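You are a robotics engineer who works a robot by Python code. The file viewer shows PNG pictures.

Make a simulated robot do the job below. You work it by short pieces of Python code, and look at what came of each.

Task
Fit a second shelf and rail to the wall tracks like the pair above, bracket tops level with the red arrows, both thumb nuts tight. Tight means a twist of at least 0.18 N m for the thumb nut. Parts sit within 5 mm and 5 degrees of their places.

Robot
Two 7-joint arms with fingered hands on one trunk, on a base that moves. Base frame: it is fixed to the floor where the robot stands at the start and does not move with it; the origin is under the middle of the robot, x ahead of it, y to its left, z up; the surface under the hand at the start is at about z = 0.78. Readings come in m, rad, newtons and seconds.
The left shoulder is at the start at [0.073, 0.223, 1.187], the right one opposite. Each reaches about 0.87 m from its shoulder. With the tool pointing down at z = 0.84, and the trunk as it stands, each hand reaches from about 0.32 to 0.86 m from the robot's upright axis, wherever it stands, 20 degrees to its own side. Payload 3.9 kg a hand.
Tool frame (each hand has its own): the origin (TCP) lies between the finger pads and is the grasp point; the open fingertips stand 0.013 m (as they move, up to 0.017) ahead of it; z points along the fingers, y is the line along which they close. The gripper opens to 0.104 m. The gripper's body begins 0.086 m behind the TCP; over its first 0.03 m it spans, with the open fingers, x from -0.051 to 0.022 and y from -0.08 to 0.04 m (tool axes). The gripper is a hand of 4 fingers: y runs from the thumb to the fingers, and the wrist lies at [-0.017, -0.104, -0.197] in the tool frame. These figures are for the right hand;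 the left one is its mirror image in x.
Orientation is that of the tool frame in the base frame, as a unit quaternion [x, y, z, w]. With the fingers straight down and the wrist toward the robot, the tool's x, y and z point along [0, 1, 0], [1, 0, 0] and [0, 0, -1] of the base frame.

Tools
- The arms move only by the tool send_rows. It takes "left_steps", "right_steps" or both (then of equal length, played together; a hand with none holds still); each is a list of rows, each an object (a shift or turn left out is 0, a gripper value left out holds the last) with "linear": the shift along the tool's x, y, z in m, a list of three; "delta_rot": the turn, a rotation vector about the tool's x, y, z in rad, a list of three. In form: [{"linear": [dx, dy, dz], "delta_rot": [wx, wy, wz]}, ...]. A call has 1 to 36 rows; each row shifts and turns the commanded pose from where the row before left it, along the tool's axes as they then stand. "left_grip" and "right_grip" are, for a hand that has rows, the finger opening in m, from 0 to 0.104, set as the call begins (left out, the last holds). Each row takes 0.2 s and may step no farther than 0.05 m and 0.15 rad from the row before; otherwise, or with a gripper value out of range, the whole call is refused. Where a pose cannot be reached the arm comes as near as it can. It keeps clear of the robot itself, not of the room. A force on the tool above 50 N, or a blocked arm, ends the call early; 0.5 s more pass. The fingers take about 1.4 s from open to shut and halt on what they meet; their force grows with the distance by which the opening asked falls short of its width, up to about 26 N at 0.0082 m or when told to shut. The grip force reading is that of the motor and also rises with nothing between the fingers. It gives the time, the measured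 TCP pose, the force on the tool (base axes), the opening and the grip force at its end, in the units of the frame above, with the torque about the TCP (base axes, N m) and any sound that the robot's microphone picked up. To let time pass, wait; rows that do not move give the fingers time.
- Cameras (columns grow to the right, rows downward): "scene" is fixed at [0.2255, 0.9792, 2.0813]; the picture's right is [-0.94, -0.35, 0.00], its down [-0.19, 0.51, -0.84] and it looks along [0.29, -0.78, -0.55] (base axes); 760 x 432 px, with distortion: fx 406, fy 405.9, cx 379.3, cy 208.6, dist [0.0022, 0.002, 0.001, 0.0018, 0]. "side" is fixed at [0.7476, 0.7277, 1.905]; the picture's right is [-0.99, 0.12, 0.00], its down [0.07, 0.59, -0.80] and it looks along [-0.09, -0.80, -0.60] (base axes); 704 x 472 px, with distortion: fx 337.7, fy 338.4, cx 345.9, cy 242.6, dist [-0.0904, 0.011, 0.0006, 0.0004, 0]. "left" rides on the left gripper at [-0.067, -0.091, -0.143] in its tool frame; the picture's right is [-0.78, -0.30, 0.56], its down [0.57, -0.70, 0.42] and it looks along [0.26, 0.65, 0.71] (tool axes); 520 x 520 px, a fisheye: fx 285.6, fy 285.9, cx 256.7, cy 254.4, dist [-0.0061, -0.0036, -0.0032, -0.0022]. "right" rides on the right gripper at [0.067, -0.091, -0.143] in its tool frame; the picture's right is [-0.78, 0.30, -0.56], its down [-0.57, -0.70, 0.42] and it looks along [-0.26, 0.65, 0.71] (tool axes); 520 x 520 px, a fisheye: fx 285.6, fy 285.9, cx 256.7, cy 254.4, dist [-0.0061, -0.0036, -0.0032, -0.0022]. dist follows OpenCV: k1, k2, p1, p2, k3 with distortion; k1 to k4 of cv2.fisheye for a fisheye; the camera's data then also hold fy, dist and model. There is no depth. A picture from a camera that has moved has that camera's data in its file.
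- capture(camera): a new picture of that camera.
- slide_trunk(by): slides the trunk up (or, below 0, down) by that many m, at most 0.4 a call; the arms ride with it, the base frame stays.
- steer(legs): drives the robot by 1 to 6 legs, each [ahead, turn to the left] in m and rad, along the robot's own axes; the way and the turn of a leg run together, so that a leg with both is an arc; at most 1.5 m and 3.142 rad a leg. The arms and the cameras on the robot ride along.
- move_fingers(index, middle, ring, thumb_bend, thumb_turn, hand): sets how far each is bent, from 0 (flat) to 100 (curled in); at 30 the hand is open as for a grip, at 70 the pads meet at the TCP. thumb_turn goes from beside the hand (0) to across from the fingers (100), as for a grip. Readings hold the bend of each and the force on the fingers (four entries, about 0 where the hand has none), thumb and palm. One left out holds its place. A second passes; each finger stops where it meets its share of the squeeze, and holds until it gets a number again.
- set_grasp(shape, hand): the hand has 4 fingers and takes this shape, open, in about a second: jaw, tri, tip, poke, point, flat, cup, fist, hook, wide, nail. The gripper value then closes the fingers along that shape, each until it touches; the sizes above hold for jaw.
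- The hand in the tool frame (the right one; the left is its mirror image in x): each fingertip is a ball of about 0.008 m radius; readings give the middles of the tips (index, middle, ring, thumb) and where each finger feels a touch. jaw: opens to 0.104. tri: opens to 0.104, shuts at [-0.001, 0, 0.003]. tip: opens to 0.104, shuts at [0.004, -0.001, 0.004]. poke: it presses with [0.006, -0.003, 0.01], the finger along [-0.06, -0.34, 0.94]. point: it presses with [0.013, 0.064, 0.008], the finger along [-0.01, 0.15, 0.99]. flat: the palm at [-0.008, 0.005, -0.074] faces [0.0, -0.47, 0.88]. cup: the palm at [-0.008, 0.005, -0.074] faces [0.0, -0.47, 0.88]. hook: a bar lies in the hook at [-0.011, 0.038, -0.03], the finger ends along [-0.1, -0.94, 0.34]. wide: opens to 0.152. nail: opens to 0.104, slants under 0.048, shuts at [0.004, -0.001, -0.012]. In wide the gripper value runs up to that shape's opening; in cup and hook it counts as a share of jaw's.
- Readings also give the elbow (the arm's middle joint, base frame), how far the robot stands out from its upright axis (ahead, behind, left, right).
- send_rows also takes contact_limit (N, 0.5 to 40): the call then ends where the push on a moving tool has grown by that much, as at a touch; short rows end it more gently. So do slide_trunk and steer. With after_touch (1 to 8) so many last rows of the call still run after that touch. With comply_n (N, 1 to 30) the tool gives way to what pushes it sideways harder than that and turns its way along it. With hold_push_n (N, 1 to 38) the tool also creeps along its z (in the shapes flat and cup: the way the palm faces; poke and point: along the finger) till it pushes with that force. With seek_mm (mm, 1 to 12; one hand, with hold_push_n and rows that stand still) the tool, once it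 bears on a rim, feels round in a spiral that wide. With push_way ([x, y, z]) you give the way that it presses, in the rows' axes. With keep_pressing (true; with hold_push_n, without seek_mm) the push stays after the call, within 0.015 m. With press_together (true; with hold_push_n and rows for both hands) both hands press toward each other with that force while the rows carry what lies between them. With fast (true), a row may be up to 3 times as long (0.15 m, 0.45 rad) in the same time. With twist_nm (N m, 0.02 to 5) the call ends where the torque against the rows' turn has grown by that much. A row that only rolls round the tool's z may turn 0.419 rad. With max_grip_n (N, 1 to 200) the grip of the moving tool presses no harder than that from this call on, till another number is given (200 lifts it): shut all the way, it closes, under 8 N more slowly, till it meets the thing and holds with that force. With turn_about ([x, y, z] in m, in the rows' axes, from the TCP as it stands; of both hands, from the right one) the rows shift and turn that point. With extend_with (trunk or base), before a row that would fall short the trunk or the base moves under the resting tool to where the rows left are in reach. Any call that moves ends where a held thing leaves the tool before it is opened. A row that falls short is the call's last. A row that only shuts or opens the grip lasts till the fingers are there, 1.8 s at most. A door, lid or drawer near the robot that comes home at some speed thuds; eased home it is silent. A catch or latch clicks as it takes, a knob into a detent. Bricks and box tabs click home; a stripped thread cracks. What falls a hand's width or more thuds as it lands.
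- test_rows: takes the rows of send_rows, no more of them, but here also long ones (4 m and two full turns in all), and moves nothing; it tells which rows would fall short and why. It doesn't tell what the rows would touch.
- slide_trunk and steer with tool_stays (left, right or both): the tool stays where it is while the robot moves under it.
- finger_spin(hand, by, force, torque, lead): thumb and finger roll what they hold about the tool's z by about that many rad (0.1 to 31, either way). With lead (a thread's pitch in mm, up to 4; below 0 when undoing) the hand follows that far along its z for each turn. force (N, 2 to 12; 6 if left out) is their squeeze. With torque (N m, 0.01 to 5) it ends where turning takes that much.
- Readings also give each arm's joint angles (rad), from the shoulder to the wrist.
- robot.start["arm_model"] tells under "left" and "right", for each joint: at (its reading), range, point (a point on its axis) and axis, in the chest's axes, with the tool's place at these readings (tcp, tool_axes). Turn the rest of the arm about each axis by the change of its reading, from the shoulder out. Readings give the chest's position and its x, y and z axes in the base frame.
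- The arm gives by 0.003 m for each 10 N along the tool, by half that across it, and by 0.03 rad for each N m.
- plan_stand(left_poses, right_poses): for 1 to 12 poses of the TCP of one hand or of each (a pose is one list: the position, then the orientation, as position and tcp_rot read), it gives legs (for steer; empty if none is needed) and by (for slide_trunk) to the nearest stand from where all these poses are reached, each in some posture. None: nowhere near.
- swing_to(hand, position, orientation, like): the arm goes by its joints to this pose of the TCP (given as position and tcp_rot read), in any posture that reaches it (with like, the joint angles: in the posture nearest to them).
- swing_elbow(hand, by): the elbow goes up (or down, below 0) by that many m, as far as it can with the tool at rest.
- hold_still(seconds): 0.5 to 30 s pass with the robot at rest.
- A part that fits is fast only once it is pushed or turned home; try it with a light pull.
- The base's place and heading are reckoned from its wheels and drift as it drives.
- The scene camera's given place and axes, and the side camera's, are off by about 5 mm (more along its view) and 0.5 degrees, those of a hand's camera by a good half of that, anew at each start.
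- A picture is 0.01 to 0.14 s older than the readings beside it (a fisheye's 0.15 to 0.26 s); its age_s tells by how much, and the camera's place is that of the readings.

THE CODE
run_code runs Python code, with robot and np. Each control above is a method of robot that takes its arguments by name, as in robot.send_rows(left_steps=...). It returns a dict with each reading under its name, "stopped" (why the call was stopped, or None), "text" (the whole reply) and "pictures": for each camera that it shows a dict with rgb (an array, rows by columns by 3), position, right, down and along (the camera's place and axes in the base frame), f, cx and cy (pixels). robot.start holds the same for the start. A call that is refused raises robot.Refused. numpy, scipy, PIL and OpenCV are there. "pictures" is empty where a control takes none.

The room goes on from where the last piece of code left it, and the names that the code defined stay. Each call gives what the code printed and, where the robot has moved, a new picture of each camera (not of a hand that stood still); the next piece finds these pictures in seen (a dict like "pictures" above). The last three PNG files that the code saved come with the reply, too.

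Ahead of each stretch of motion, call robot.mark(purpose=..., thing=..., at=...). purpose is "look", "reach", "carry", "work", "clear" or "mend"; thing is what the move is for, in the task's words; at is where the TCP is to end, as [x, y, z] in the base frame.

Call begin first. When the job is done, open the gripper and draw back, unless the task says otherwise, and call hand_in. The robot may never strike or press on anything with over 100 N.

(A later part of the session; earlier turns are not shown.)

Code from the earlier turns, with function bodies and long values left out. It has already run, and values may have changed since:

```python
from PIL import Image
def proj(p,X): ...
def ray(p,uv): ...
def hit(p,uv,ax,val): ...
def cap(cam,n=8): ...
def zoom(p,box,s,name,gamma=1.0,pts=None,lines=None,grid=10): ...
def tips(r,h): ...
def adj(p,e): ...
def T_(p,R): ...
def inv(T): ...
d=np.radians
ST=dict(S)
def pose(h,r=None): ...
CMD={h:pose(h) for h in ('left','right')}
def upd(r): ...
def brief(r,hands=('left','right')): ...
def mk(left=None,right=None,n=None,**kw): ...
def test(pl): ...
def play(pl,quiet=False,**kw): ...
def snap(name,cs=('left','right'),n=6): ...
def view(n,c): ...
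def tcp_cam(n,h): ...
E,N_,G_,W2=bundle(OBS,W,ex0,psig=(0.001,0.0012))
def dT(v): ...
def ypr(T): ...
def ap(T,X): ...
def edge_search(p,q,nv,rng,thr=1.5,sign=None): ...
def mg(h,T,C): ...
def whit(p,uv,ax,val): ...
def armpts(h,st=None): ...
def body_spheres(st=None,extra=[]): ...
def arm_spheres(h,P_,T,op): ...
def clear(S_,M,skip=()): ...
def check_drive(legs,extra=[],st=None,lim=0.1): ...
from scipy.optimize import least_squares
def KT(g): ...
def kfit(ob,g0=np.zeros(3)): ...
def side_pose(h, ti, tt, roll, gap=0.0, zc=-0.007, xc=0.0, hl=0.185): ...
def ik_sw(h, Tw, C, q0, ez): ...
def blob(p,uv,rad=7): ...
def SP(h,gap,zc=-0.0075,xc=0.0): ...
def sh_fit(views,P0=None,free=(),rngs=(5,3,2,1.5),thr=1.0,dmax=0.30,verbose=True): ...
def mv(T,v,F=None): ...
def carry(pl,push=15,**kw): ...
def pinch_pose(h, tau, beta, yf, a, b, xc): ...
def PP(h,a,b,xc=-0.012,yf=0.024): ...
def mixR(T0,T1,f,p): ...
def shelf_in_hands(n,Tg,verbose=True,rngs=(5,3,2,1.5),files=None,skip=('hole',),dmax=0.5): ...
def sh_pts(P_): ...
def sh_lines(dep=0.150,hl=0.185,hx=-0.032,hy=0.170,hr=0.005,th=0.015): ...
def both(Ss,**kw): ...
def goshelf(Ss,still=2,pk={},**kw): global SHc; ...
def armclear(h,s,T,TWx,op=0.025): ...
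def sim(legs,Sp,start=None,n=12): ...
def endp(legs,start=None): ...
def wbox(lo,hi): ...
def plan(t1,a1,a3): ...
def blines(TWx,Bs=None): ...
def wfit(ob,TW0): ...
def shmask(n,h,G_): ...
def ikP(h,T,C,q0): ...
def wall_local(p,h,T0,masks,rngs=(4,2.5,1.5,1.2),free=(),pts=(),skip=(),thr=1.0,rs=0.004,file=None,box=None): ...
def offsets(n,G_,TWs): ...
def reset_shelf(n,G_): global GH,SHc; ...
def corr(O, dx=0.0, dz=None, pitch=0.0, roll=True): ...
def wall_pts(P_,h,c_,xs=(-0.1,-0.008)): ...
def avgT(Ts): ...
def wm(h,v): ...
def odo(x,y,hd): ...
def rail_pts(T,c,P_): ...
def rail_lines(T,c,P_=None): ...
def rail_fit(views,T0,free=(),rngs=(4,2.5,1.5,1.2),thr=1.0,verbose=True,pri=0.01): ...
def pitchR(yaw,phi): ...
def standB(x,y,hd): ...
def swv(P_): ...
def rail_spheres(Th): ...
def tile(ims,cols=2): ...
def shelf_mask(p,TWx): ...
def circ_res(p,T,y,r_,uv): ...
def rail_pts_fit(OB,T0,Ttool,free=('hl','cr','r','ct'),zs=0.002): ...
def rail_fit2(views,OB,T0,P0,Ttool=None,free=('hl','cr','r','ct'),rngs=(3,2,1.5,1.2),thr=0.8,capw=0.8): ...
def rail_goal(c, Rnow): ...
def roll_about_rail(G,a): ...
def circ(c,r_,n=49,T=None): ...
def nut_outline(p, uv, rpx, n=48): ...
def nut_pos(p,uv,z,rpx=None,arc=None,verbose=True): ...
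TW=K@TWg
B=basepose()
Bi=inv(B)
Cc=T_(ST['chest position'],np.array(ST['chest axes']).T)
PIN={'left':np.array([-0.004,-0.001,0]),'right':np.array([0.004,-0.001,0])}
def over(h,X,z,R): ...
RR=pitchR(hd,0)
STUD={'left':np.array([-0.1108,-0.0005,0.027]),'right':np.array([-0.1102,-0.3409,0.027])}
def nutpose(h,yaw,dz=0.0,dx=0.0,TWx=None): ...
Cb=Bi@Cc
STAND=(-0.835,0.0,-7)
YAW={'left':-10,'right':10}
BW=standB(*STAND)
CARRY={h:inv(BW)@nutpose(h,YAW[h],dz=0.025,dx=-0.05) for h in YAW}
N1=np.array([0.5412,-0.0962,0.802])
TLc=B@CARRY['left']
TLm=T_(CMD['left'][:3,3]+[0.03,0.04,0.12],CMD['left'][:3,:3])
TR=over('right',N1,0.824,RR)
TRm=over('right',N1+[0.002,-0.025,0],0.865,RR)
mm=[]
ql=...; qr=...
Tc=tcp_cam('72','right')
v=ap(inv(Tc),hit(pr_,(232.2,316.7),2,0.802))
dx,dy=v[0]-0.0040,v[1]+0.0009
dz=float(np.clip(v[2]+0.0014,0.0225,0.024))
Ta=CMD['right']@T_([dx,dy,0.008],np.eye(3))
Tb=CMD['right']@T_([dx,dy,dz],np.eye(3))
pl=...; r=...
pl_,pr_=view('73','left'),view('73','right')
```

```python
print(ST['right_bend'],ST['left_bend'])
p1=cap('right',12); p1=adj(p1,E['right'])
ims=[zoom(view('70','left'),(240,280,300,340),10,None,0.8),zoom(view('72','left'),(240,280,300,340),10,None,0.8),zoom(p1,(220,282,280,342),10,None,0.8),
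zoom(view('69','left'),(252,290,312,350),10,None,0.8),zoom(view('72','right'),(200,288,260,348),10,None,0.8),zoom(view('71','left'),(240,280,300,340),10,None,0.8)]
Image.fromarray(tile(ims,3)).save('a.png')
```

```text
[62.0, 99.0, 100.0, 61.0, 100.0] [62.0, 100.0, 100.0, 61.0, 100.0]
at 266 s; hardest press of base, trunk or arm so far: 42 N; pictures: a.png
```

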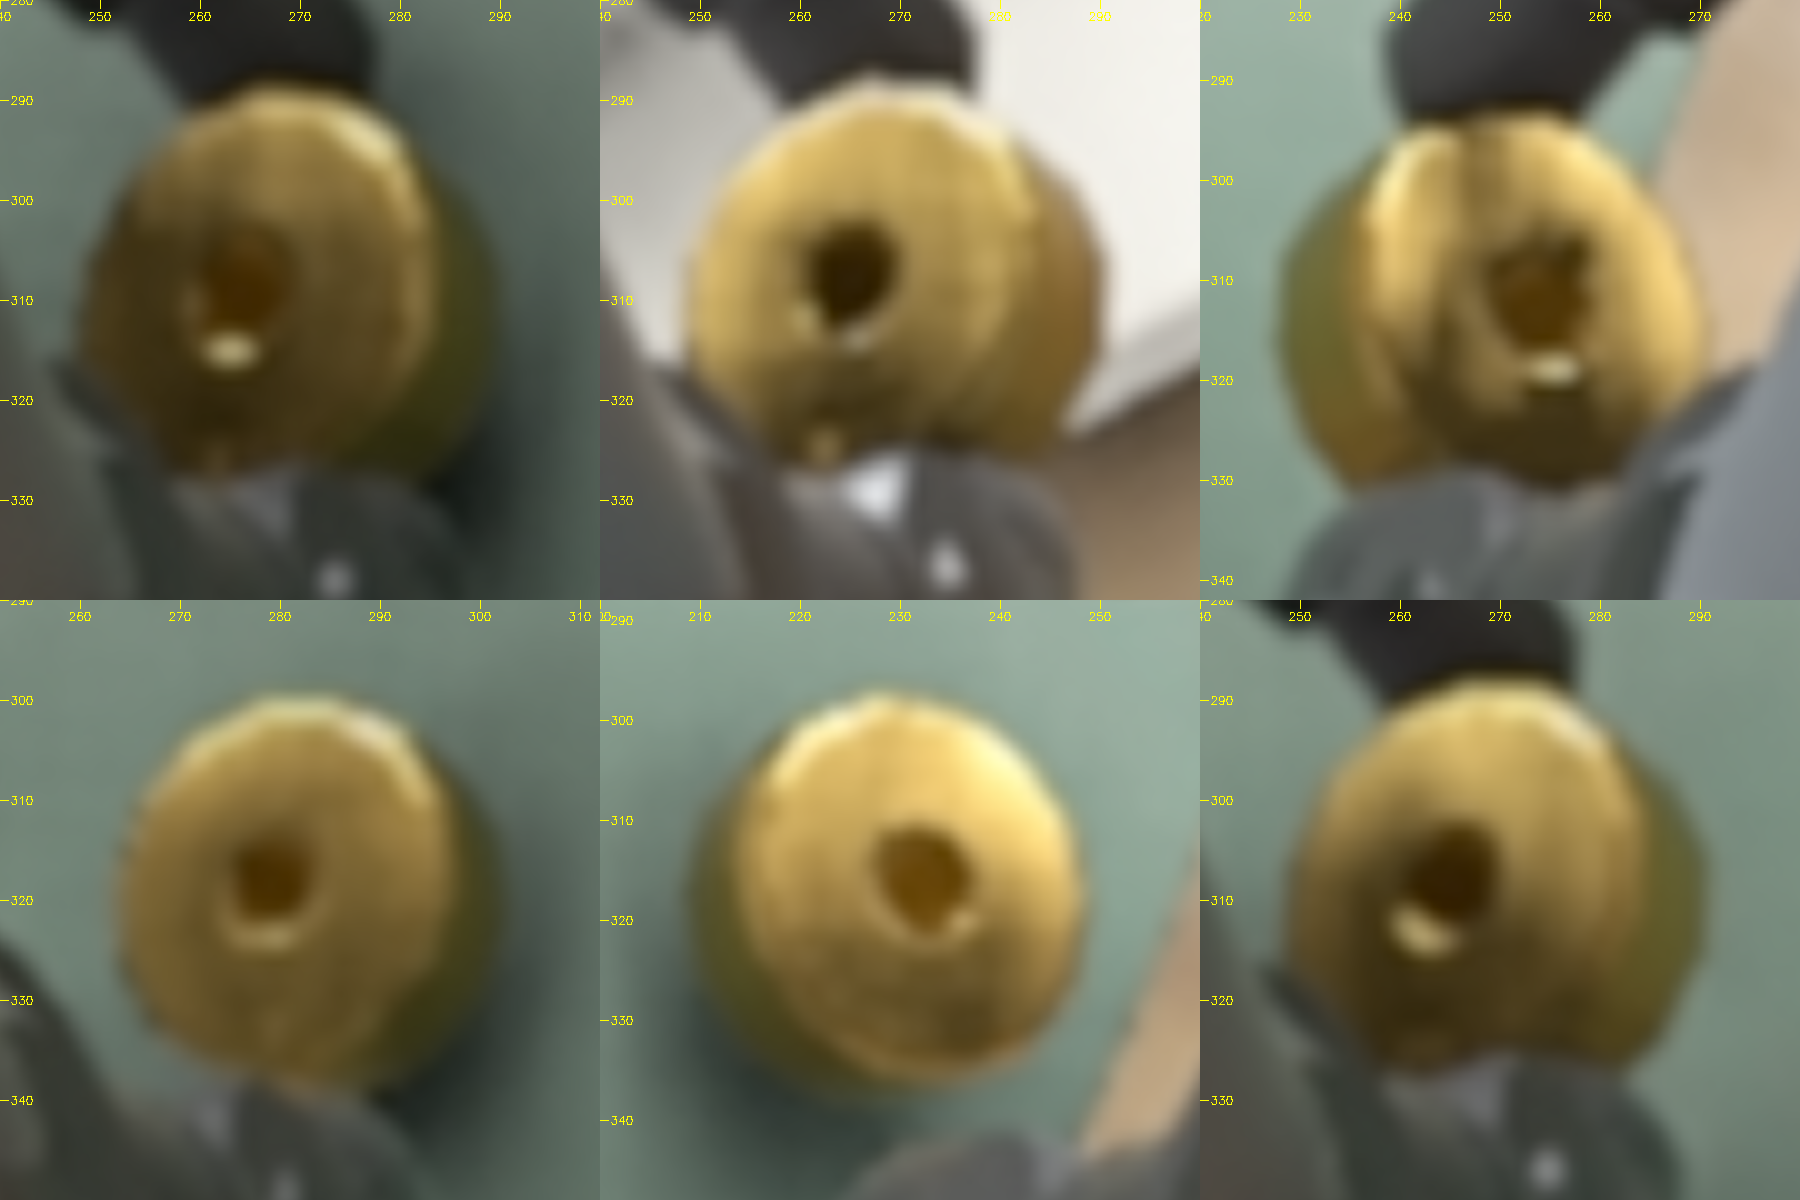

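```python
NP=dict(r=0.0134,h=0.0105,c=0.0009)
TT=np.linspace(0,2*np.pi,90,endpoint=False)
def nut_circ(T,r_,z): return ap(T,np.c_[r_*np.cos(TT),r_*np.sin(TT),np.full_like(TT,z)])
def nut_support(p,T,P_,dirs):
    q=proj(p,np.r_[nut_circ(T,P_['r']-P_['c'],0),nut_circ(T,P_['r'],-P_['c']),nut_circ(T,P_['r'],-P_['h'])]); s=q@dirs.T; i=s.argmax(0); return s.max(0),q[i]
def nut_near(p,T,P_,dirs):
    q=proj(p,nut_circ(T,P_['r'],-P_['c'])); s=q@dirs.T; i=s.argmax(0); return s.max(0),q[i]
def nut_lines(T,P_=None):
    P_=P_ or NP; c=lambda a:np.r_[a,a[:1]]
    return [c(nut_circ(T,P_['r'],-P_['c'])[::3]),c(nut_circ(T,P_['r'],-P_['h'])[::3]),c(nut_circ(T,0.004,0)[::6])]
def nut_fit(obs,T0,P0=None,free=(),tilt=0.15,psig=0.01,rngs=(2.5,1.5,1.2),verbose=True):
    # obs: dict(p, sil=[(a0,a1)..] picture directions in deg, near=[..], hole=uv)
    T=T0.copy(); P_=dict(P0 or NP)
    for rng in rngs:
        dat=[]
        for o in obs:
            dd=[]
            for key,fn in(('sil',nut_support),('near',nut_near)):
                a=np.radians(np.concatenate([np.arange(a0,a1+1,7.) for a0,a1 in o.get(key,[])] or [np.zeros(0)]))
                if not len(a): continue
                D=np.c_[np.cos(a),np.sin(a)]; s0,q=fn(o['p'],T,P_,D); off,g=edge_search(o['p'],q,D,rng,0.8); dd.append((fn,D[g],(s0+off)[g]))
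            dat.append(dd)
        def un(x):
            P2=dict(P_)
            for j,f in enumerate(free): P2[f]=P_[f]+x[5+j]
            return T@dT(np.r_[x[:5],0]),P2
        def res(x):
            T2,P2=un(x); r=[]
            for o,dd in zip(obs,dat):
                r+=[(fn(o['p'],T2,P2,D)[0]-s)/0.4 for fn,D,s in dd]
                if 'hole' in o: r.append((proj(o['p'],T2[:3,3])[0]-o['hole'])/0.4)
            D_=inv(T0)@T2; r.append(D_[:3,3]/psig); r.append(D_[:2,2]/tilt); r.append([(P2[f]-NP[f])/0.002 for f in free]); return np.concatenate(r)
        s=least_squares(res,np.zeros(5+len(free)),loss='soft_l1',x_scale=0.001); T,P_=un(s.x)
    if verbose: print(' med',np.median(np.abs(s.fun)).round(2),{k:round(float(v)*1e3,2) for k,v in P_.items()},'sd',(np.sqrt(np.diag(np.linalg.pinv(s.jac.T@s.jac)))[:5]*[1e3,1e3,1e3,57,57]).round(2))
    return T,P_
ims=[]
for n,c,uv,o in [('69','left',(279.2,319),dict(sil=[(130,410)],near=[(-20,50)])),('72','right',(232.2,316.7),dict(sil=[(0,353)],near=[(130,200)])),('70','left',(264.5,309.7),dict(sil=[(170,390)],near=[(-20,50)]))]:
    p=view(n,c); T0=T_(hit(p,uv,2,0.802),np.eye(3)); T,P_=nut_fit([dict(p=p,hole=np.array(uv),**o)],T0,free=('r','h'),tilt=0.002,psig=np.array([0.003,0.003,0.0002]))
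    print(n,(ap(inv(tcp_cam(n,c)),T[:3,3])*1e3).round(1))
    ims.append(zoom(p,(int(uv[0])-28,int(uv[1])-28,int(uv[0])+32,int(uv[1])+32),10,None,0.8,lines=nut_lines(T,P_)))
Image.fromarray(tile(ims,3)).save('a.png')
```

```text
med 0.34 {'r': 13.74, 'h': 10.38, 'c': 0.9} sd [0.14 0.12 0.2  0.12 0.11]
69 [-2.5 -1.2 21.6]
 med 0.46 {'r': 13.53, 'h': 10.3, 'c': 0.9} sd [0.15 0.11 0.2  0.12 0.11]
72 [ 5.5 -1.  21.6]
 med 0.26 {'r': 13.67, 'h': 10.54, 'c': 0.9} sd [0.16 0.14 0.2  0.11 0.11]
70 [-4.1 -2.3 -1.1]
at 266 s; hardest press of base, trunk or arm so far: 42 N; pictures: a.png
```

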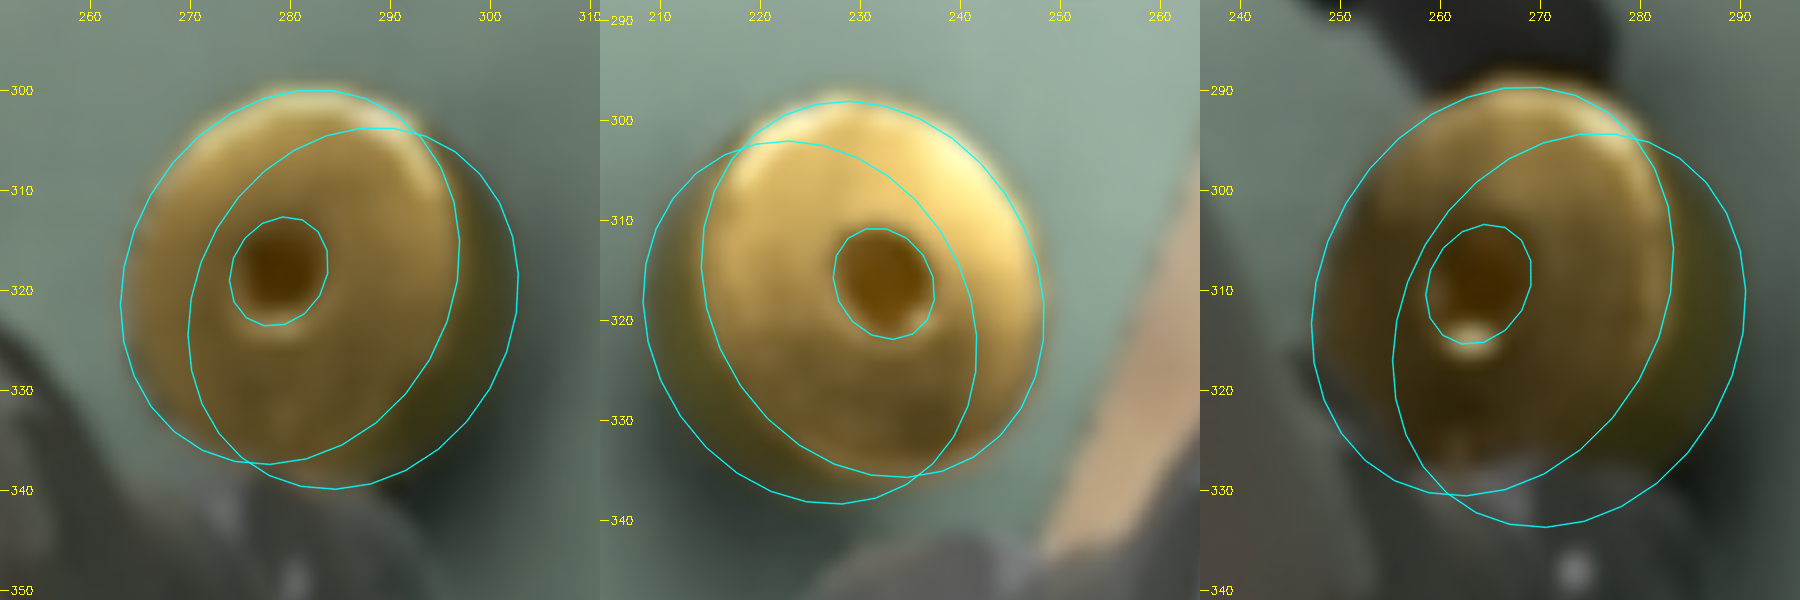

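```python
NP=dict(r=0.01355,h=0.0103,c=0.0009)
FLIP=np.diag([1.,-1,-1])
def inhand(p,Tt,uv,o,z0=-0.0012,tilt=0.2):
    o_,d_=ray(p,uv); Ti=inv(Tt); oo=ap(Ti,o_); dd=Ti[:3,:3]@d_; X=oo+dd*(z0-oo[2])/dd[2]
    T,_=nut_fit([dict(p=p,hole=np.array(uv),**o)],Tt@T_(X,FLIP),tilt=tilt,psig=np.array([0.003,0.003,0.0006])); Hn=Ti@T
    print('  top',(Hn[:3,3]*1e3).round(1),'axis lean (deg, tool x,y)',np.degrees(-Hn[:2,2]).round(1),'hub bottom',(ap(Hn,np.array([0,0,-0.0165]))*1e3).round(1)); return T,Hn
ims=[]
for n,c,uv,o in [('70','left',(264.3,309.3),dict(sil=[(170,390)],near=[(-20,50)])),('71','left',(264.8,308.2),dict(sil=[(170,390)],near=[(-20,40)])),('72','left',(264.8,308),dict(sil=[(170,390)],near=[(-20,30)])),('73','right',(253.8,312.8),dict(sil=[(150,370)],near=[(135,200)]))]:
    p=view(n,c); print(n,c); T,Hn=inhand(p,tcp_cam(n,c),uv,o)
    ims.append(zoom(p,(int(uv[0])-30,int(uv[1])-28,int(uv[0])+30,int(uv[1])+32),10,None,0.8,lines=nut_lines(T)))
Image.fromarray(tile(ims,2)).save('a.png')
```

```text
70 left
 med 0.23 {'r': 13.55, 'h': 10.3, 'c': 0.9} sd [0.22 0.34 0.55 0.9  0.83]
  top [-4.2 -2.4 -1.2] axis lean (deg, tool x,y) [-0.6  1.6] hub bottom [-4.4 -1.9 15.3]
71 left
 med 0.39 {'r': 13.55, 'h': 10.3, 'c': 0.9} sd [0.21 0.35 0.54 1.06 0.85]
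  top [-4.9 -2.2 -1.1] axis lean (deg, tool x,y) [-0.1  0.7] hub bottom [-4.9 -2.  15.4]
72 left
 med 0.28 {'r': 13.55, 'h': 10.3, 'c': 0.9} sd [0.26 0.47 0.67 1.29 0.8 ]
  top [-5.  -1.9 -1.7] axis lean (deg, tool x,y) [-0.9 -2. ] hub bottom [-5.3 -2.5 14.8]
73 right
 med 0.41 {'r': 13.55, 'h': 10.3, 'c': 0.9} sd [0.54 0.71 1.18 1.25 1.34]
  top [ 0.4 -3.3  0.2] axis lean (deg, tool x,y) [7.1 4.7] hub bottom [ 2.4 -2.  16.5]
at 266 s; hardest press of base, trunk or arm so far: 42 N; pictures: a.png
```

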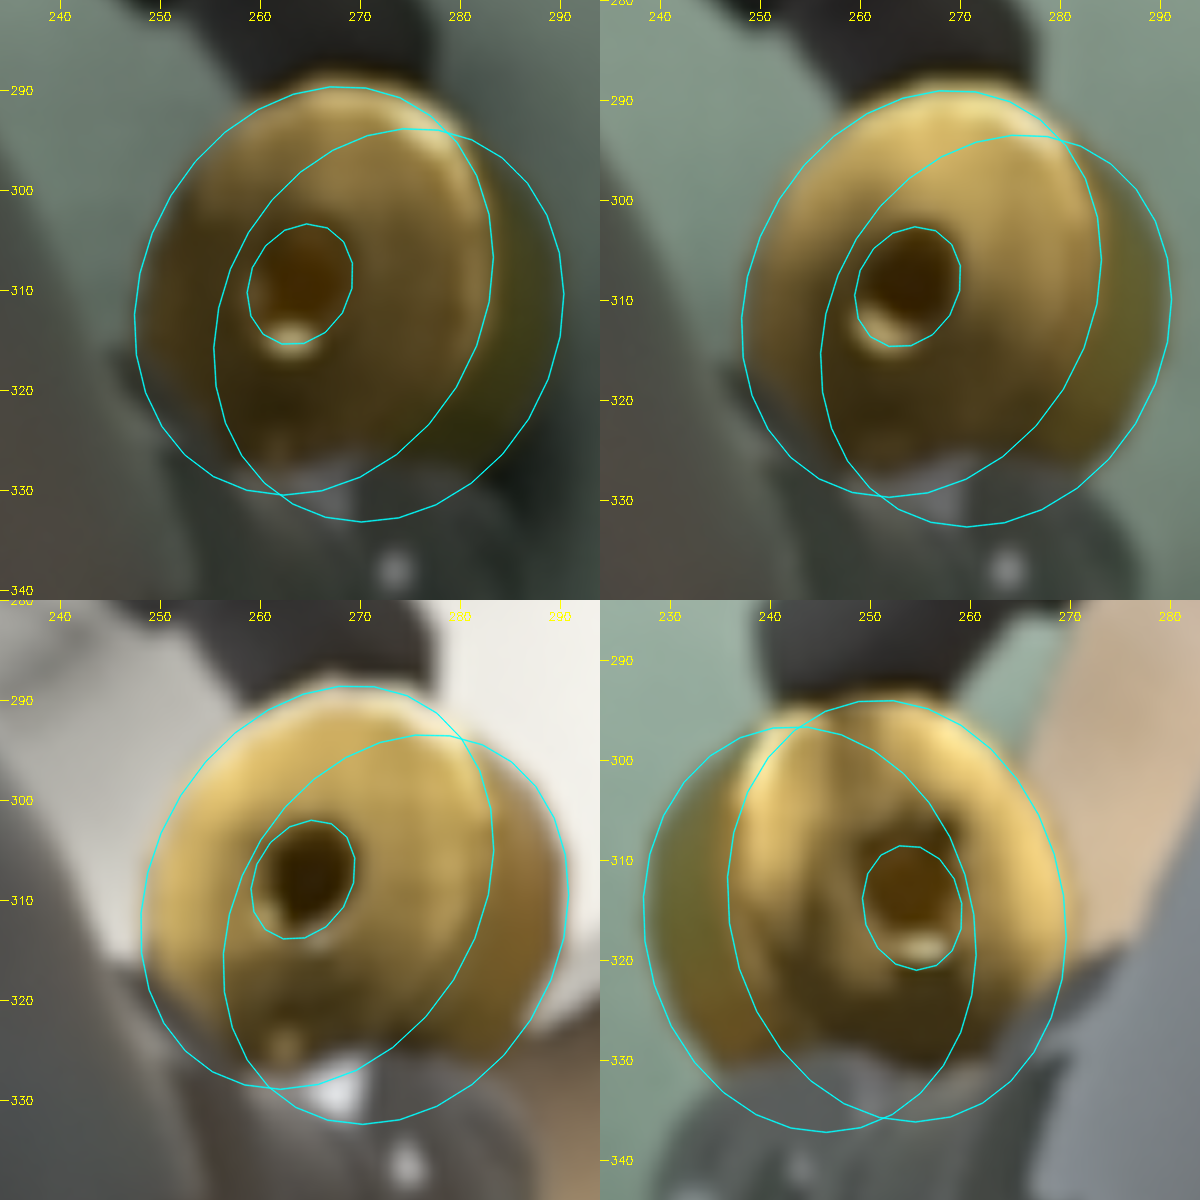

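```python
Tb2=CMD['right']@T_([0,0,0.031],np.eye(3))
robot.mark(purpose='mend',thing='thumb nut',at=Tb2[:3,3].tolist())
C0=CMD['right'].copy()
r=play(mk(right=CMD['right']@T_([0,0,0.022],np.eye(3)),n=3)); print(r['right_touch'])
r=play(mk(right=Tb2,n=4,ease=0),contact_limit=1.5); print(r.get('right_touch'),(inv(C0)@pose('right'))[:3,3]*1e3)
snap('74',('right',)); a=zoom(view('74','right'),(200,255,290,365),8,'a.png',0.7)
```

```text
t 267.2 stopped: None | base [0.1132, -0.0356, 0.062] chest [0.1126, -0.0379, 1.4818]
right [0.5437, -0.0991, 0.8101] dev [ 1.8 -0.4  1.1] [-0.2  0.3 -0.2] F [-0.4, 0.4, -0.1] M [-0.01, -0.02, -0.03] open 0.0206 grip 4.8 ff [4.6, 0.1, 0.0, 0.0, 4.4, 0.0] q [-0.03  0.23 -0.83  1.13 -0.65 -0.6   1.36]
   left_touch : [[-0.0092, 0.0127, 0.0053], None, None, [-0.0003, -0.0135, 0.0032]]
   right_touch : [[0.0061, 0.0123, 0.0052], None, None, [0.0006, -0.0148, 0.0023]]
   right joints allow a turn about the tool's z of : [0.873, -2.094]
   hardest press of base, trunk or arm so far : 42 N
   stops so far : 1
[[0.0061, 0.0123, 0.0052], None, None, [0.0006, -0.0148, 0.0023]]
t 268.9 stopped: stopped in row 4 (right hand): the force on the tool changed by as much as was asked; the commanded pose now lies on the row's line, as far along as the tool got | base [0.1132, -0.0356, 0.062] chest [0.1124, -0.0378, 1.4818]
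right [0.5426, -0.0986, 0.7998] dev [ 0.7  0.1 -0.2] [-0.2  0.3 -0.2] F [-0.7, -0.5, 0.7] M [0.02, -0.04, -0.01] open 0.0213 grip 5.4 ff [5.7, 0.1, 0.0, 0.1, 5.6, 0.0] q [-0.02  0.21 -0.83  1.08 -0.69 -0.57  1.39]
   left_touch : [[-0.0093, 0.0124, 0.0035], None, None, [0.0, -0.014, 0.0027]]
   right_touch : [[0.0066, 0.0121, 0.0056], None, None, [0.0004, -0.0145, 0.0024]]
   right joints allow a turn about the tool's z of : [0.698, -1.92]
   hardest press of base, trunk or arm so far : 42 N
   stops so far : 1
   stopped in row 4 (right hand) : the force on the tool changed by as much as was asked; the commanded pose now lies on the row's line, as far along as the tool got
[[0.0066, 0.0121, 0.0056], None, None, [0.0004, -0.0145, 0.0024]] [ 0.0199  0.6595 31.1974]
at 269 s; hardest press of base, trunk or arm so far: 42 N; pictures: scene, right, side, a.png
```

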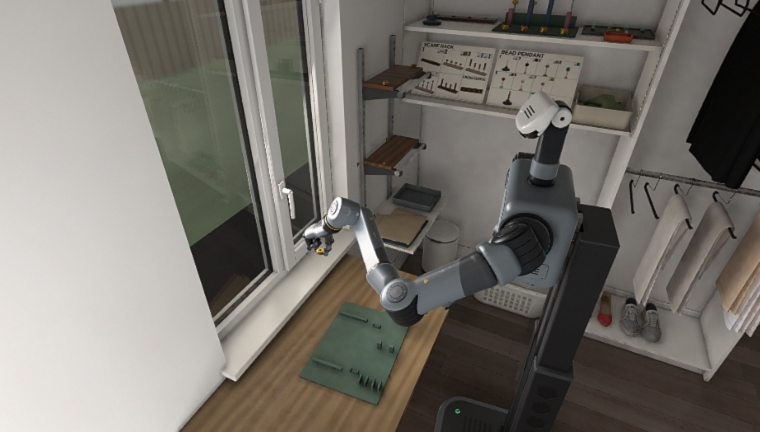

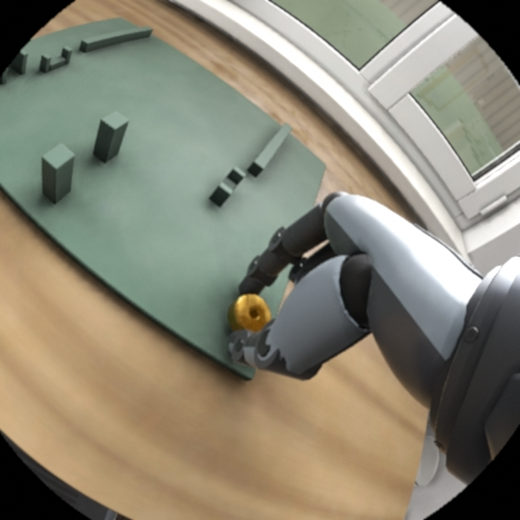

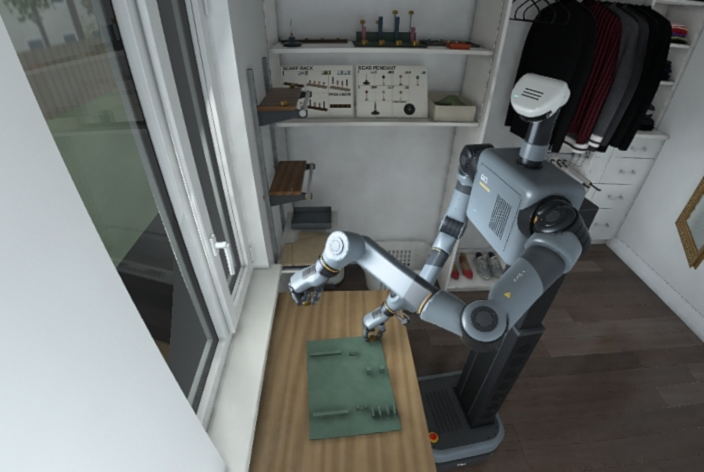

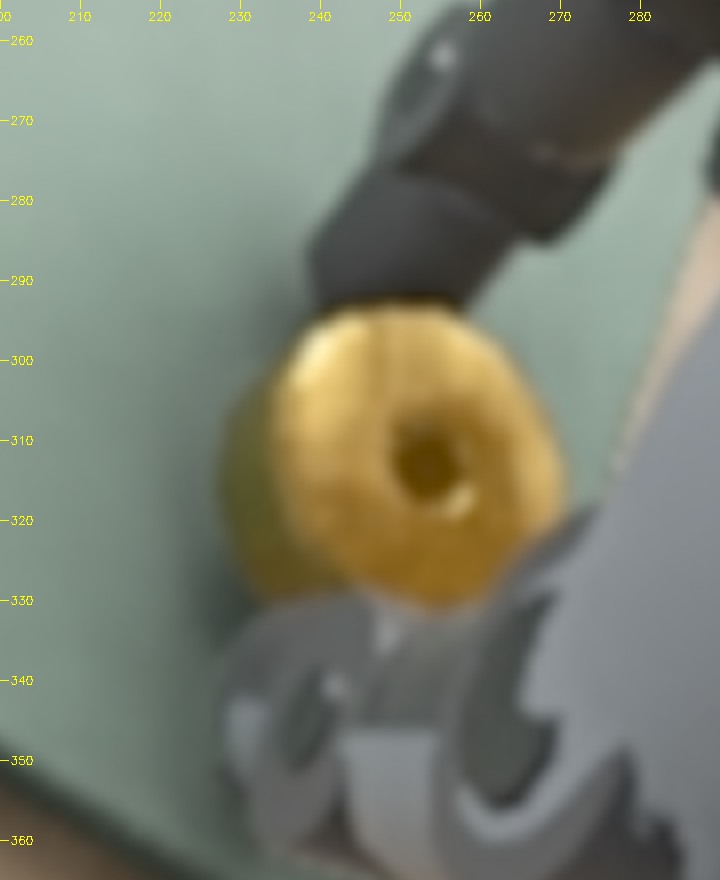

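```python
print(inhand(view('74','right'),tcp_cam('74','right'),(253,313),dict(sil=[(150,370)],near=[(135,200)]))[1][:3,3])
r=play({'right':[CMD['right']]*2},right_grip=0.035); print(r['right_fingertips'])
snap('75',('right',)); p=view('75','right')
T,Hn=inhand(p,tcp_cam('75','right'),(253,313),dict(sil=[(150,370)],near=[(135,200)]),z0=-0.002,tilt=0.01)
a=zoom(p,(200,255,290,365),8,'a.png',0.7,lines=nut_lines(T),pts=ap(tcp_cam('75','right'),np.array(r['right_fingertips'])))
```

```text
med 0.41 {'r': 13.55, 'h': 10.3, 'c': 0.9} sd [0.27 0.4  0.61 1.08 1.06]
  top [ 1.3 -3.8 -0.9] axis lean (deg, tool x,y) [3.6 1.3] hub bottom [ 2.3 -3.4 15.6]
[ 0.0013 -0.0038 -0.0009]
t 270.5 stopped: None | base [0.1132, -0.0356, 0.062] chest [0.1124, -0.0379, 1.4818]
right [0.5426, -0.0987, 0.7996] dev [ 0.  -0.1 -0.2] [-0.  0. -0.] F [-0.4, -0.3, -0.3] M [0.0, -0.01, 0.01] open 0.0376 grip 0.2 ff [0.0, 0.1, 0.0, 0.0, 0.0, 0.0] q [-0.02  0.21 -0.83  1.08 -0.69 -0.57  1.39]
   left_mean force : [0.05, 0.07, -0.46]
   left_touch : [[-0.0089, 0.0129, 0.0042], None, None, [0.0007, -0.0144, 0.0029]]
   right_mean force : [-0.25, 0.08, 0.29]
   right joints allow a turn about the tool's z of : [0.698, -1.92]
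   hardest press of base, trunk or arm so far : 42 N
   stops so far : 1
[[0.0085, 0.0247, 0.0042], [-0.0107, -0.0044, -0.046], [-0.0303, -0.0074, -0.0545], [0.0004, -0.0272, 0.0032]]
 med 0.66 {'r': 13.55, 'h': 10.3, 'c': 0.9} sd [0.21 0.36 0.51 0.55 0.75]
  top [ 1.9 -4.3 -2.1] axis lean (deg, tool x,y) [0.7 0.2] hub bottom [ 2.1 -4.2 14.4]
at 271 s; hardest press of base, trunk or arm so far: 42 N; pictures: scene, right, side, a.png
```

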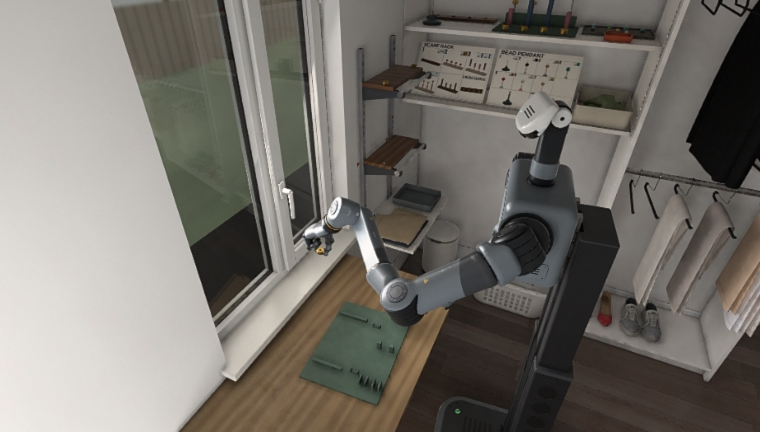

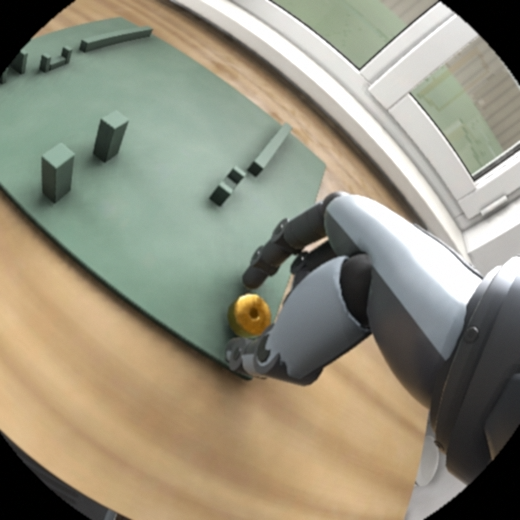

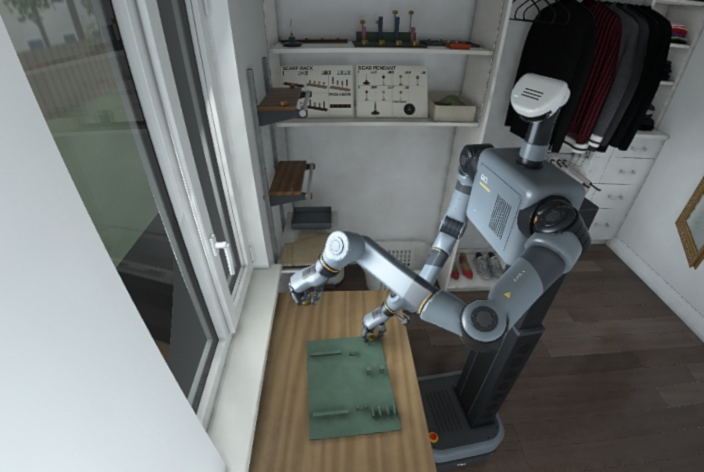

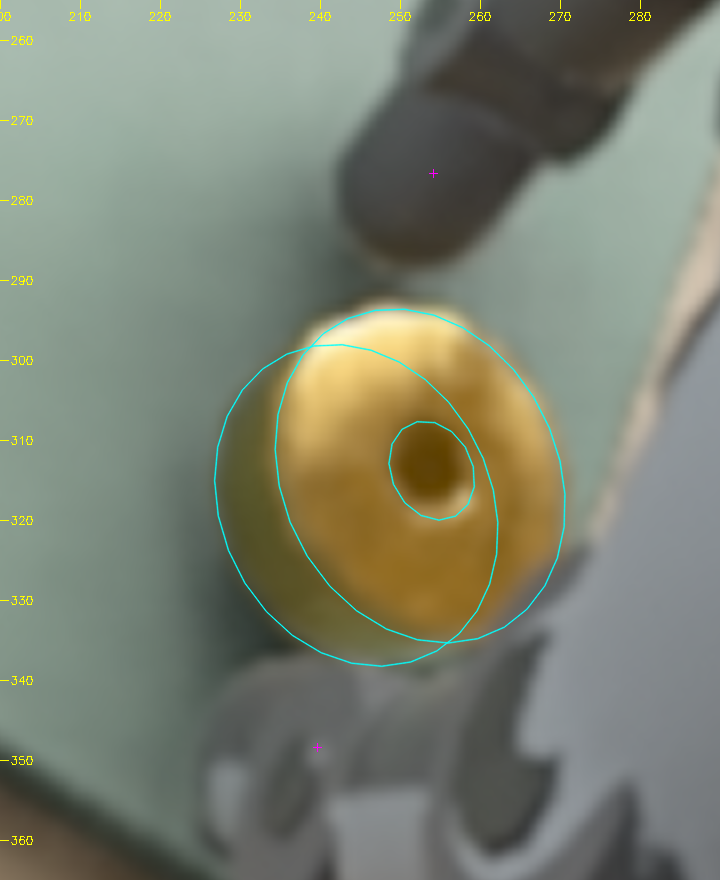

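```python
Tc=tcp_cam('75','right'); z=T[2,3]
dv=inv(Tc)[:3,:3]@(hit(p,(253.7,313.3),2,z)-hit(p,(251.2,309.6),2,z)); print(dv*1e3)
T1=CMD['right']@T_([dv[0],dv[1],-0.0003],np.eye(3))
robot.mark(purpose='mend',thing='thumb nut',at=T1[:3,3].tolist())
r=play({'right':[T1,T1]},quiet=True)
r=play({'right':[CMD['right']]},right_grip=0.0,max_grip_n=7.8); print(r.get('right_touch'),r['right_fingertips'])
snap('76',('right',)); p=view('76','right')
a=zoom(p,(200,255,290,365),8,'a.png',0.7)
```

```text
[-2.4696 -1.2935 -0.0103]
t 272.6 stopped: None | base [0.1132, -0.0356, 0.062] chest [0.1123, -0.0379, 1.4818]
right [0.5395, -0.1016, 0.8016] dev [-2.  -0.4  1.5] [-0.  0. -0.] F [0.4, -1.1, -0.9] M [0.01, 0.0, -0.01] open 0.0216 grip 7.8 ff [7.3, 0.0, 0.1, 0.0, 7.4, 0.1] q [-0.03  0.22 -0.83  1.09 -0.69 -0.57  1.39]
   left_mean force : [0.13, -0.13, -0.3]
   left_touch : [[-0.0086, 0.0134, 0.0032], None, None, [0.0004, -0.0135, 0.0038]]
   right_mean force : [-0.05, 0.17, -0.05]
   right_touch : [[0.0078, 0.0116, 0.0045], None, None, [-0.0001, -0.0144, 0.0024]]
   right joints allow a turn about the tool's z of : [0.873, -2.094]
   hardest press of base, trunk or arm so far : 42 N
   stops so far : 1
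[[0.0078, 0.0116, 0.0045], None, None, [-0.0001, -0.0144, 0.0024]] [[0.008, 0.0183, 0.004], [-0.0108, -0.0036, -0.0512], [-0.0299, -0.0073, -0.0588], [-0.0015, -0.0194, 0.0034]]
at 273 s; hardest press of base, trunk or arm so far: 42 N; pictures: scene, right, side, a.png
```

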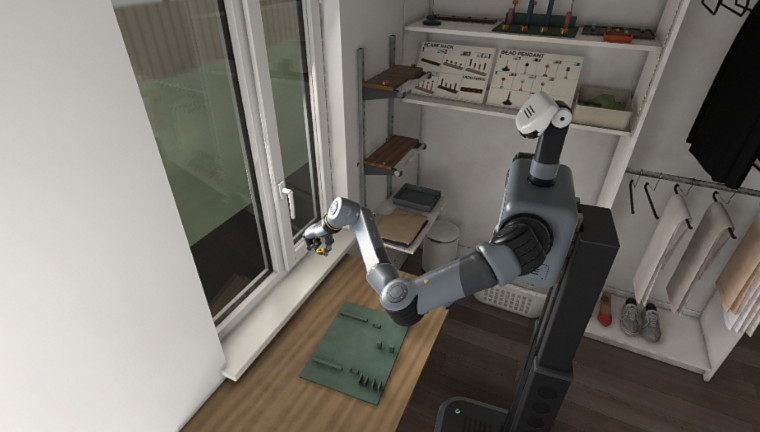

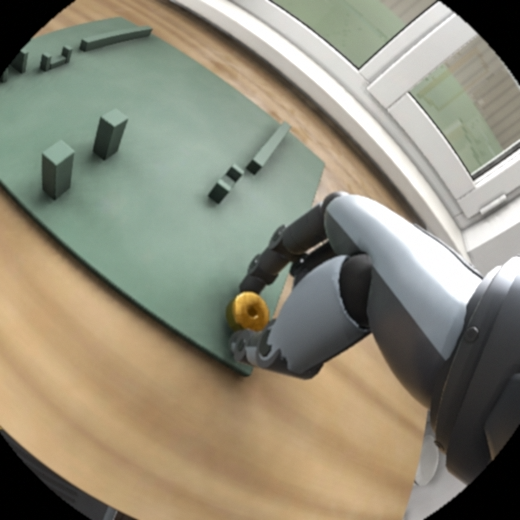

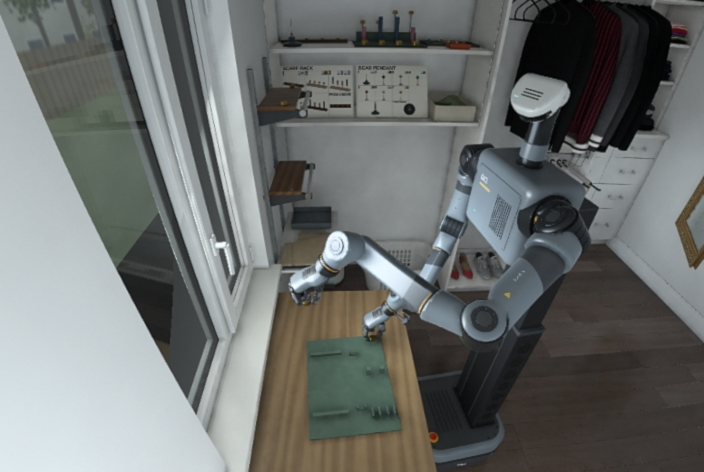

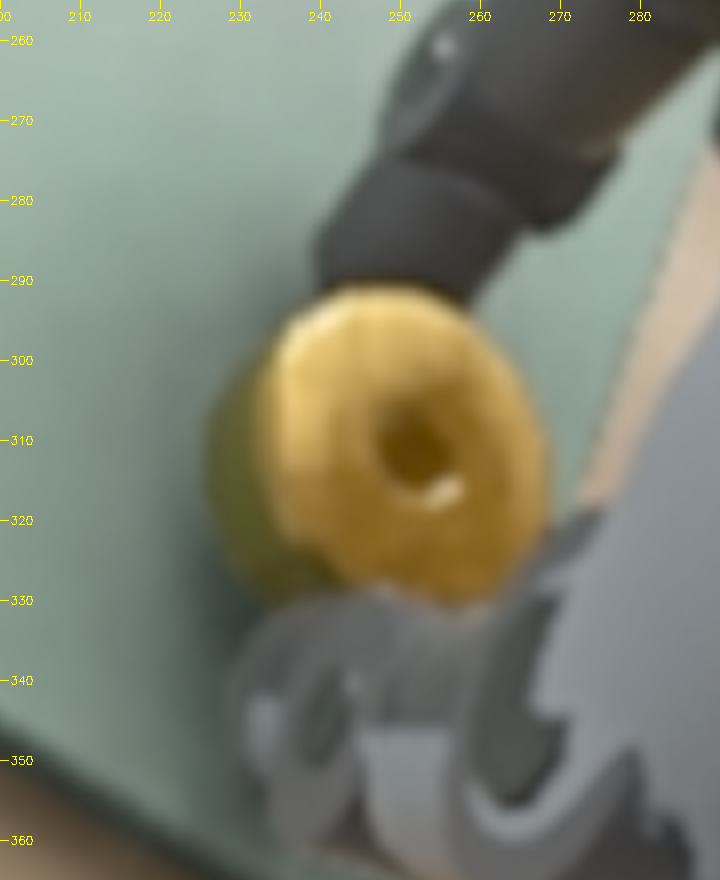

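```python
T1=CMD['right']@T_([0,0,-0.045],np.eye(3)); TRc=B@CARRY['right']; TRm=mixR(T1,TRc,0.4,T1[:3,3]+[0.08,-0.05,0.15])
pl=mk(right=[T1,TRm,TRc],v=0.035,w=0.1,ease=0.3); test(pl)
robot.mark(purpose='carry',thing='thumb nut',at=TRc[:3,3].tolist())
pl['right']+=[TRc]*2
r=play(pl); print(r.get('right_touch'),ap(Bi,np.array(r['right_elbow'])).round(3))
snap('77'); p=view('77','right')
T,Hn=inhand(p,tcp_cam('77','right'),(251.7,310.7),dict(sil=[(150,370)],near=[(135,200)]))
a=zoom(p,(215,275,285,345),10,None,0.7); b=zoom(p,(215,275,285,345),10,None,0.7,lines=nut_lines(T)); Image.fromarray(tile([a,b])).save('a.png')
```

```text
test: 17 rows every row is in reach
right fingertips at the last pose, as now bent (base frame): [[0.855, -0.236, 1.224], [0.841, -0.261, 1.279], [0.845, -0.28, 1.287], [0.823, -0.258, 1.225]]
t 276.6 stopped: None | base [0.1132, -0.0356, 0.062] chest [0.1123, -0.0378, 1.4812]
right [0.8419, -0.2507, 1.2292] dev [ 0.5 -0.1  3.7] [ 0.1 -0.2  0.3] F [0.5, 0.1, 0.0] M [-0.04, 0.02, -0.03] open 0.0223 grip 7.7 ff [7.1, 0.0, 0.0, 0.0, 7.0, 0.0] q [ 0.76  0.76 -0.5   1.44  0.87 -1.18  0.2 ]
   left_mean force : [-0.32, 0.05, -0.74]
   left_touch : [[-0.0092, 0.0135, 0.0031], None, None, [-0.0003, -0.0142, 0.003]]
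   right_mean force : [0.42, 0.03, -0.46]
   right_touch : [[0.0071, 0.0133, 0.0032], None, None, [0.0011, -0.0143, 0.0029]]
   right joints allow a turn about the tool's z of : [1.92, -1.047]
   hardest press of base, trunk or arm so far : 42 N
   stops so far : 1
[[0.0071, 0.0133, 0.0032], None, None, [0.0011, -0.0143, 0.0029]] [ 0.284 -0.384  1.355]
 med 0.47 {'r': 13.55, 'h': 10.3, 'c': 0.9} sd [0.21 0.33 0.54 1.05 0.98]
  top [ 3.7 -3.1 -1.1] axis lean (deg, tool x,y) [-0.3  2.3] hub bottom [ 3.6 -2.4 15.4]
at 277 s; hardest press of base, trunk or arm so far: 42 N; pictures: scene, right, side, a.png
```

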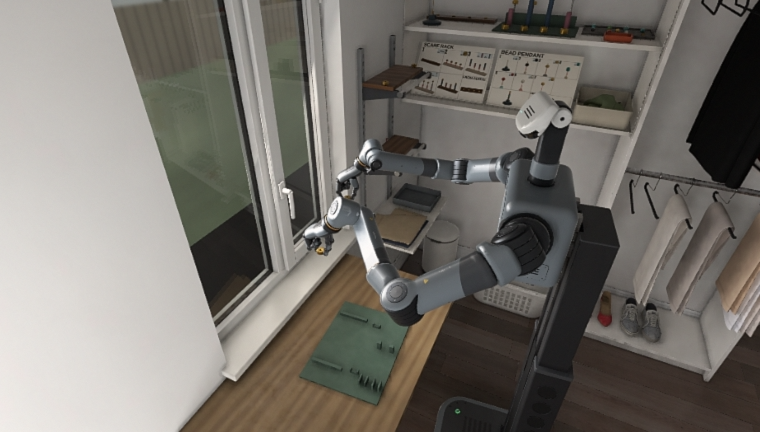

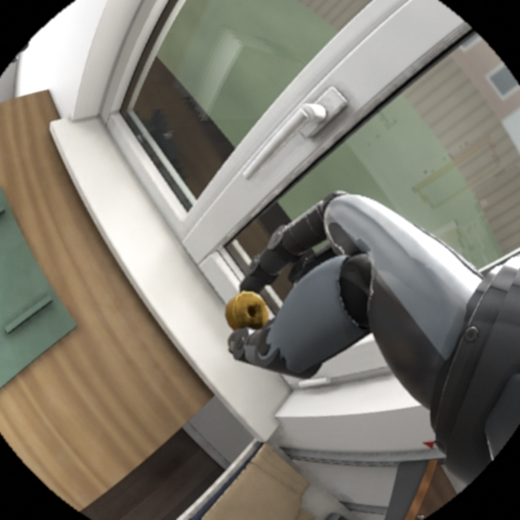

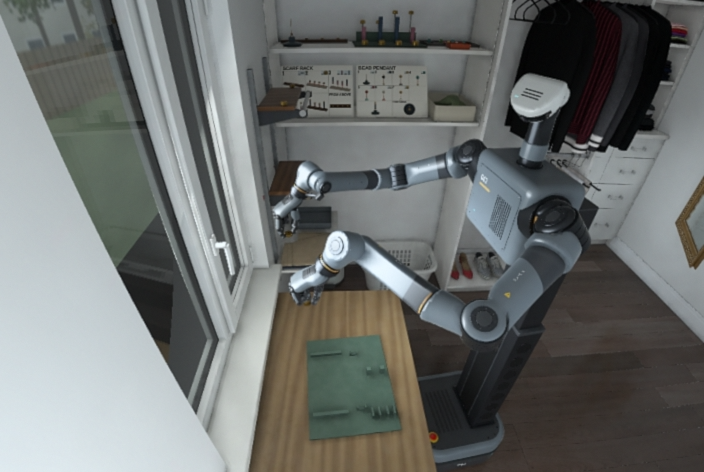

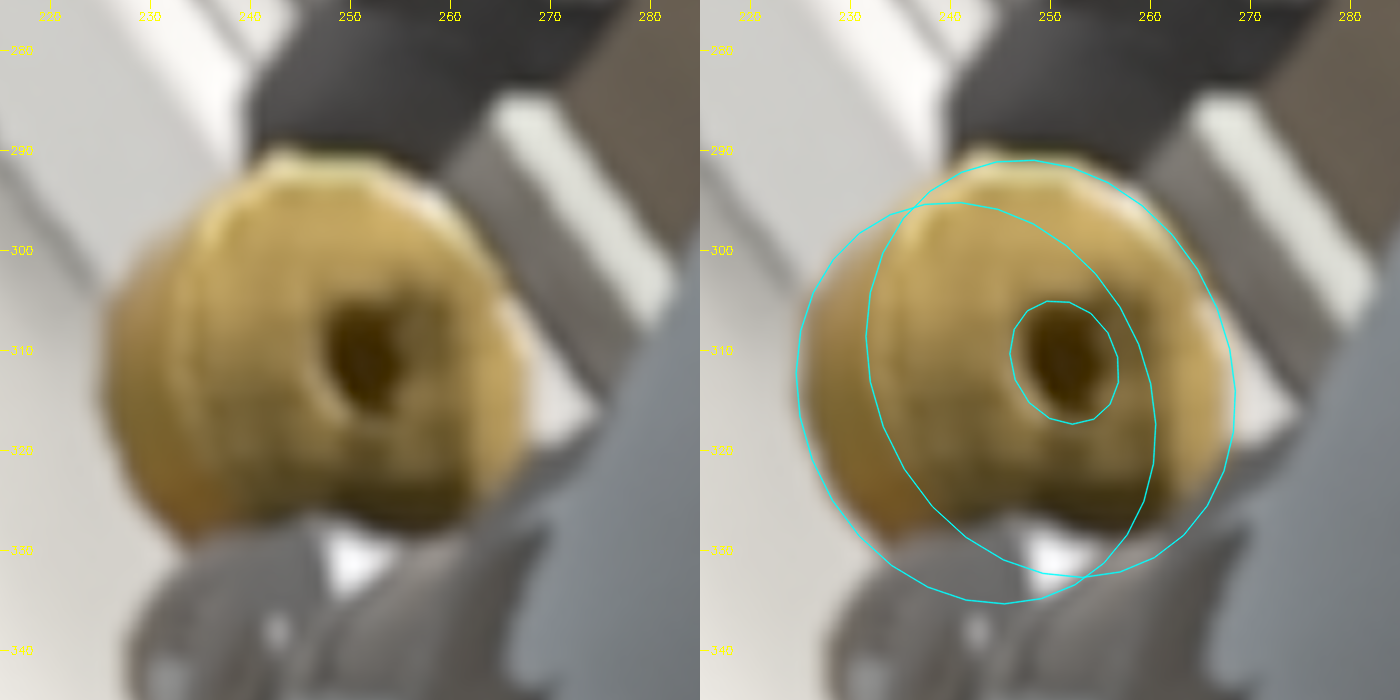

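```python
robot.mark(purpose='carry',thing='thumb nut',at=CMD['right'][:3,3].tolist())
r=upd(robot.swing_elbow(hand='right',by=-0.055)); brief(r,['right']); print(ap(Bi,np.array(r['right_elbow'])).round(3))
BW=standB(*STAND); goal=np.r_[BW[:2,3],d(ypr(BW)[0])]
nut_sp=[(h+' nut',ap(Bi@pose(h),PIN[h]+[0,0,0.004]),0.016) for h in('left','right')]
Sp=body_spheres(ST,nut_sp)
for l3 in (-0.05,-0.09):
    f=lambda x: endp([(-0.22,1.134),(x[0],0),(l3,x[2]),(x[1],0)])-goal
    s=least_squares(f,[-0.44,0.38,-1.3]); x=[float(round(v,3)) for v in s.x]; legs=[(-0.22,1.134),(x[0],0),(l3,x[2]),(x[1],0)]
    print(legs,sim(legs,Sp)[1][:14])
```

```text
t 277.8 stopped: None | base [0.1132, -0.0356, 0.062] chest [0.1125, -0.0377, 1.4812]
right [0.842, -0.2506, 1.2289] dev [ 0.6 -0.   3.4] [ 0.1 -0.1  0.3] F [-0.3, 0.5, 0.3] M [0.02, 0.01, 0.02] open 0.0223 grip 7.8 ff [6.9, 0.1, 0.0, 0.0, 7.0, 0.0] q [ 0.7   0.43 -0.12  1.38  0.55 -1.37 -0.03]
   left_touch : [[-0.0095, 0.0131, 0.0038], None, None, [-0.0009, -0.0139, 0.003]]
   right_touch : [[0.0081, 0.0123, 0.0036], None, None, [0.0014, -0.0138, 0.003]]
   hardest press of base, trunk or arm so far : 42 N
   stops so far : 1
[ 0.291 -0.312  1.304]
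[(-0.22, 1.134), (-0.421, 0), (-0.05, -1.379), (0.377, 0)] [('shelf2', (0.031, 'left nut', 3, 11)), ('studL', (0.037, 'left hand', 3, 11)), ('studR', (0.039, 'right hand', 3, 11)), ('upR2', (0.041, 'right wrist', 3, 11)), ('upL2', (0.044, 'left wrist', 3, 11)), ('brL', (0.046, 'left nut', 3, 11)), ('rail2', (0.046, 'left nut', 3, 10)), ('brR', (0.049, 'right nut', 3, 11)), ('upper', (0.054, 'right wrist', 3, 11)), ('closet things', (0.062, 'right wrist', 3, 11)), ('closet shelf', (0.074, 'right wrist', 3, 11)), ('leg', (0.086, 'base', 3, 11)), ('trackR', (0.101, 'right hand', 3, 11)), ('trackL', (0.103, 'left hand', 3, 11))]
[(-0.22, 1.134), (-0.397, 0), (-0.09, -1.379), (0.401, 0)] [('shelf2', (0.031, 'left nut', 3, 11)), ('studL', (0.037, 'left hand', 3, 11)), ('studR', (0.039, 'right hand', 3, 11)), ('upR2', (0.041, 'right wrist', 3, 11)), ('upL2', (0.044, 'left wrist', 3, 11)), ('brL', (0.046, 'left nut', 3, 11)), ('rail2', (0.046, 'left nut', 3, 10)), ('brR', (0.049, 'right nut', 3, 11)), ('upper', (0.054, 'right wrist', 3, 11)), ('closet things', (0.063, 'right wrist', 3, 11)), ('closet shelf', (0.074, 'right wrist', 3, 11)), ('leg', (0.086, 'base', 3, 11)), ('trackR', (0.101, 'right hand', 3, 11)), ('trackL', (0.103, 'left hand', 3, 11))]
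at 278 s; hardest press of base, trunk or arm so far: 42 N; pictures: scene, side
```

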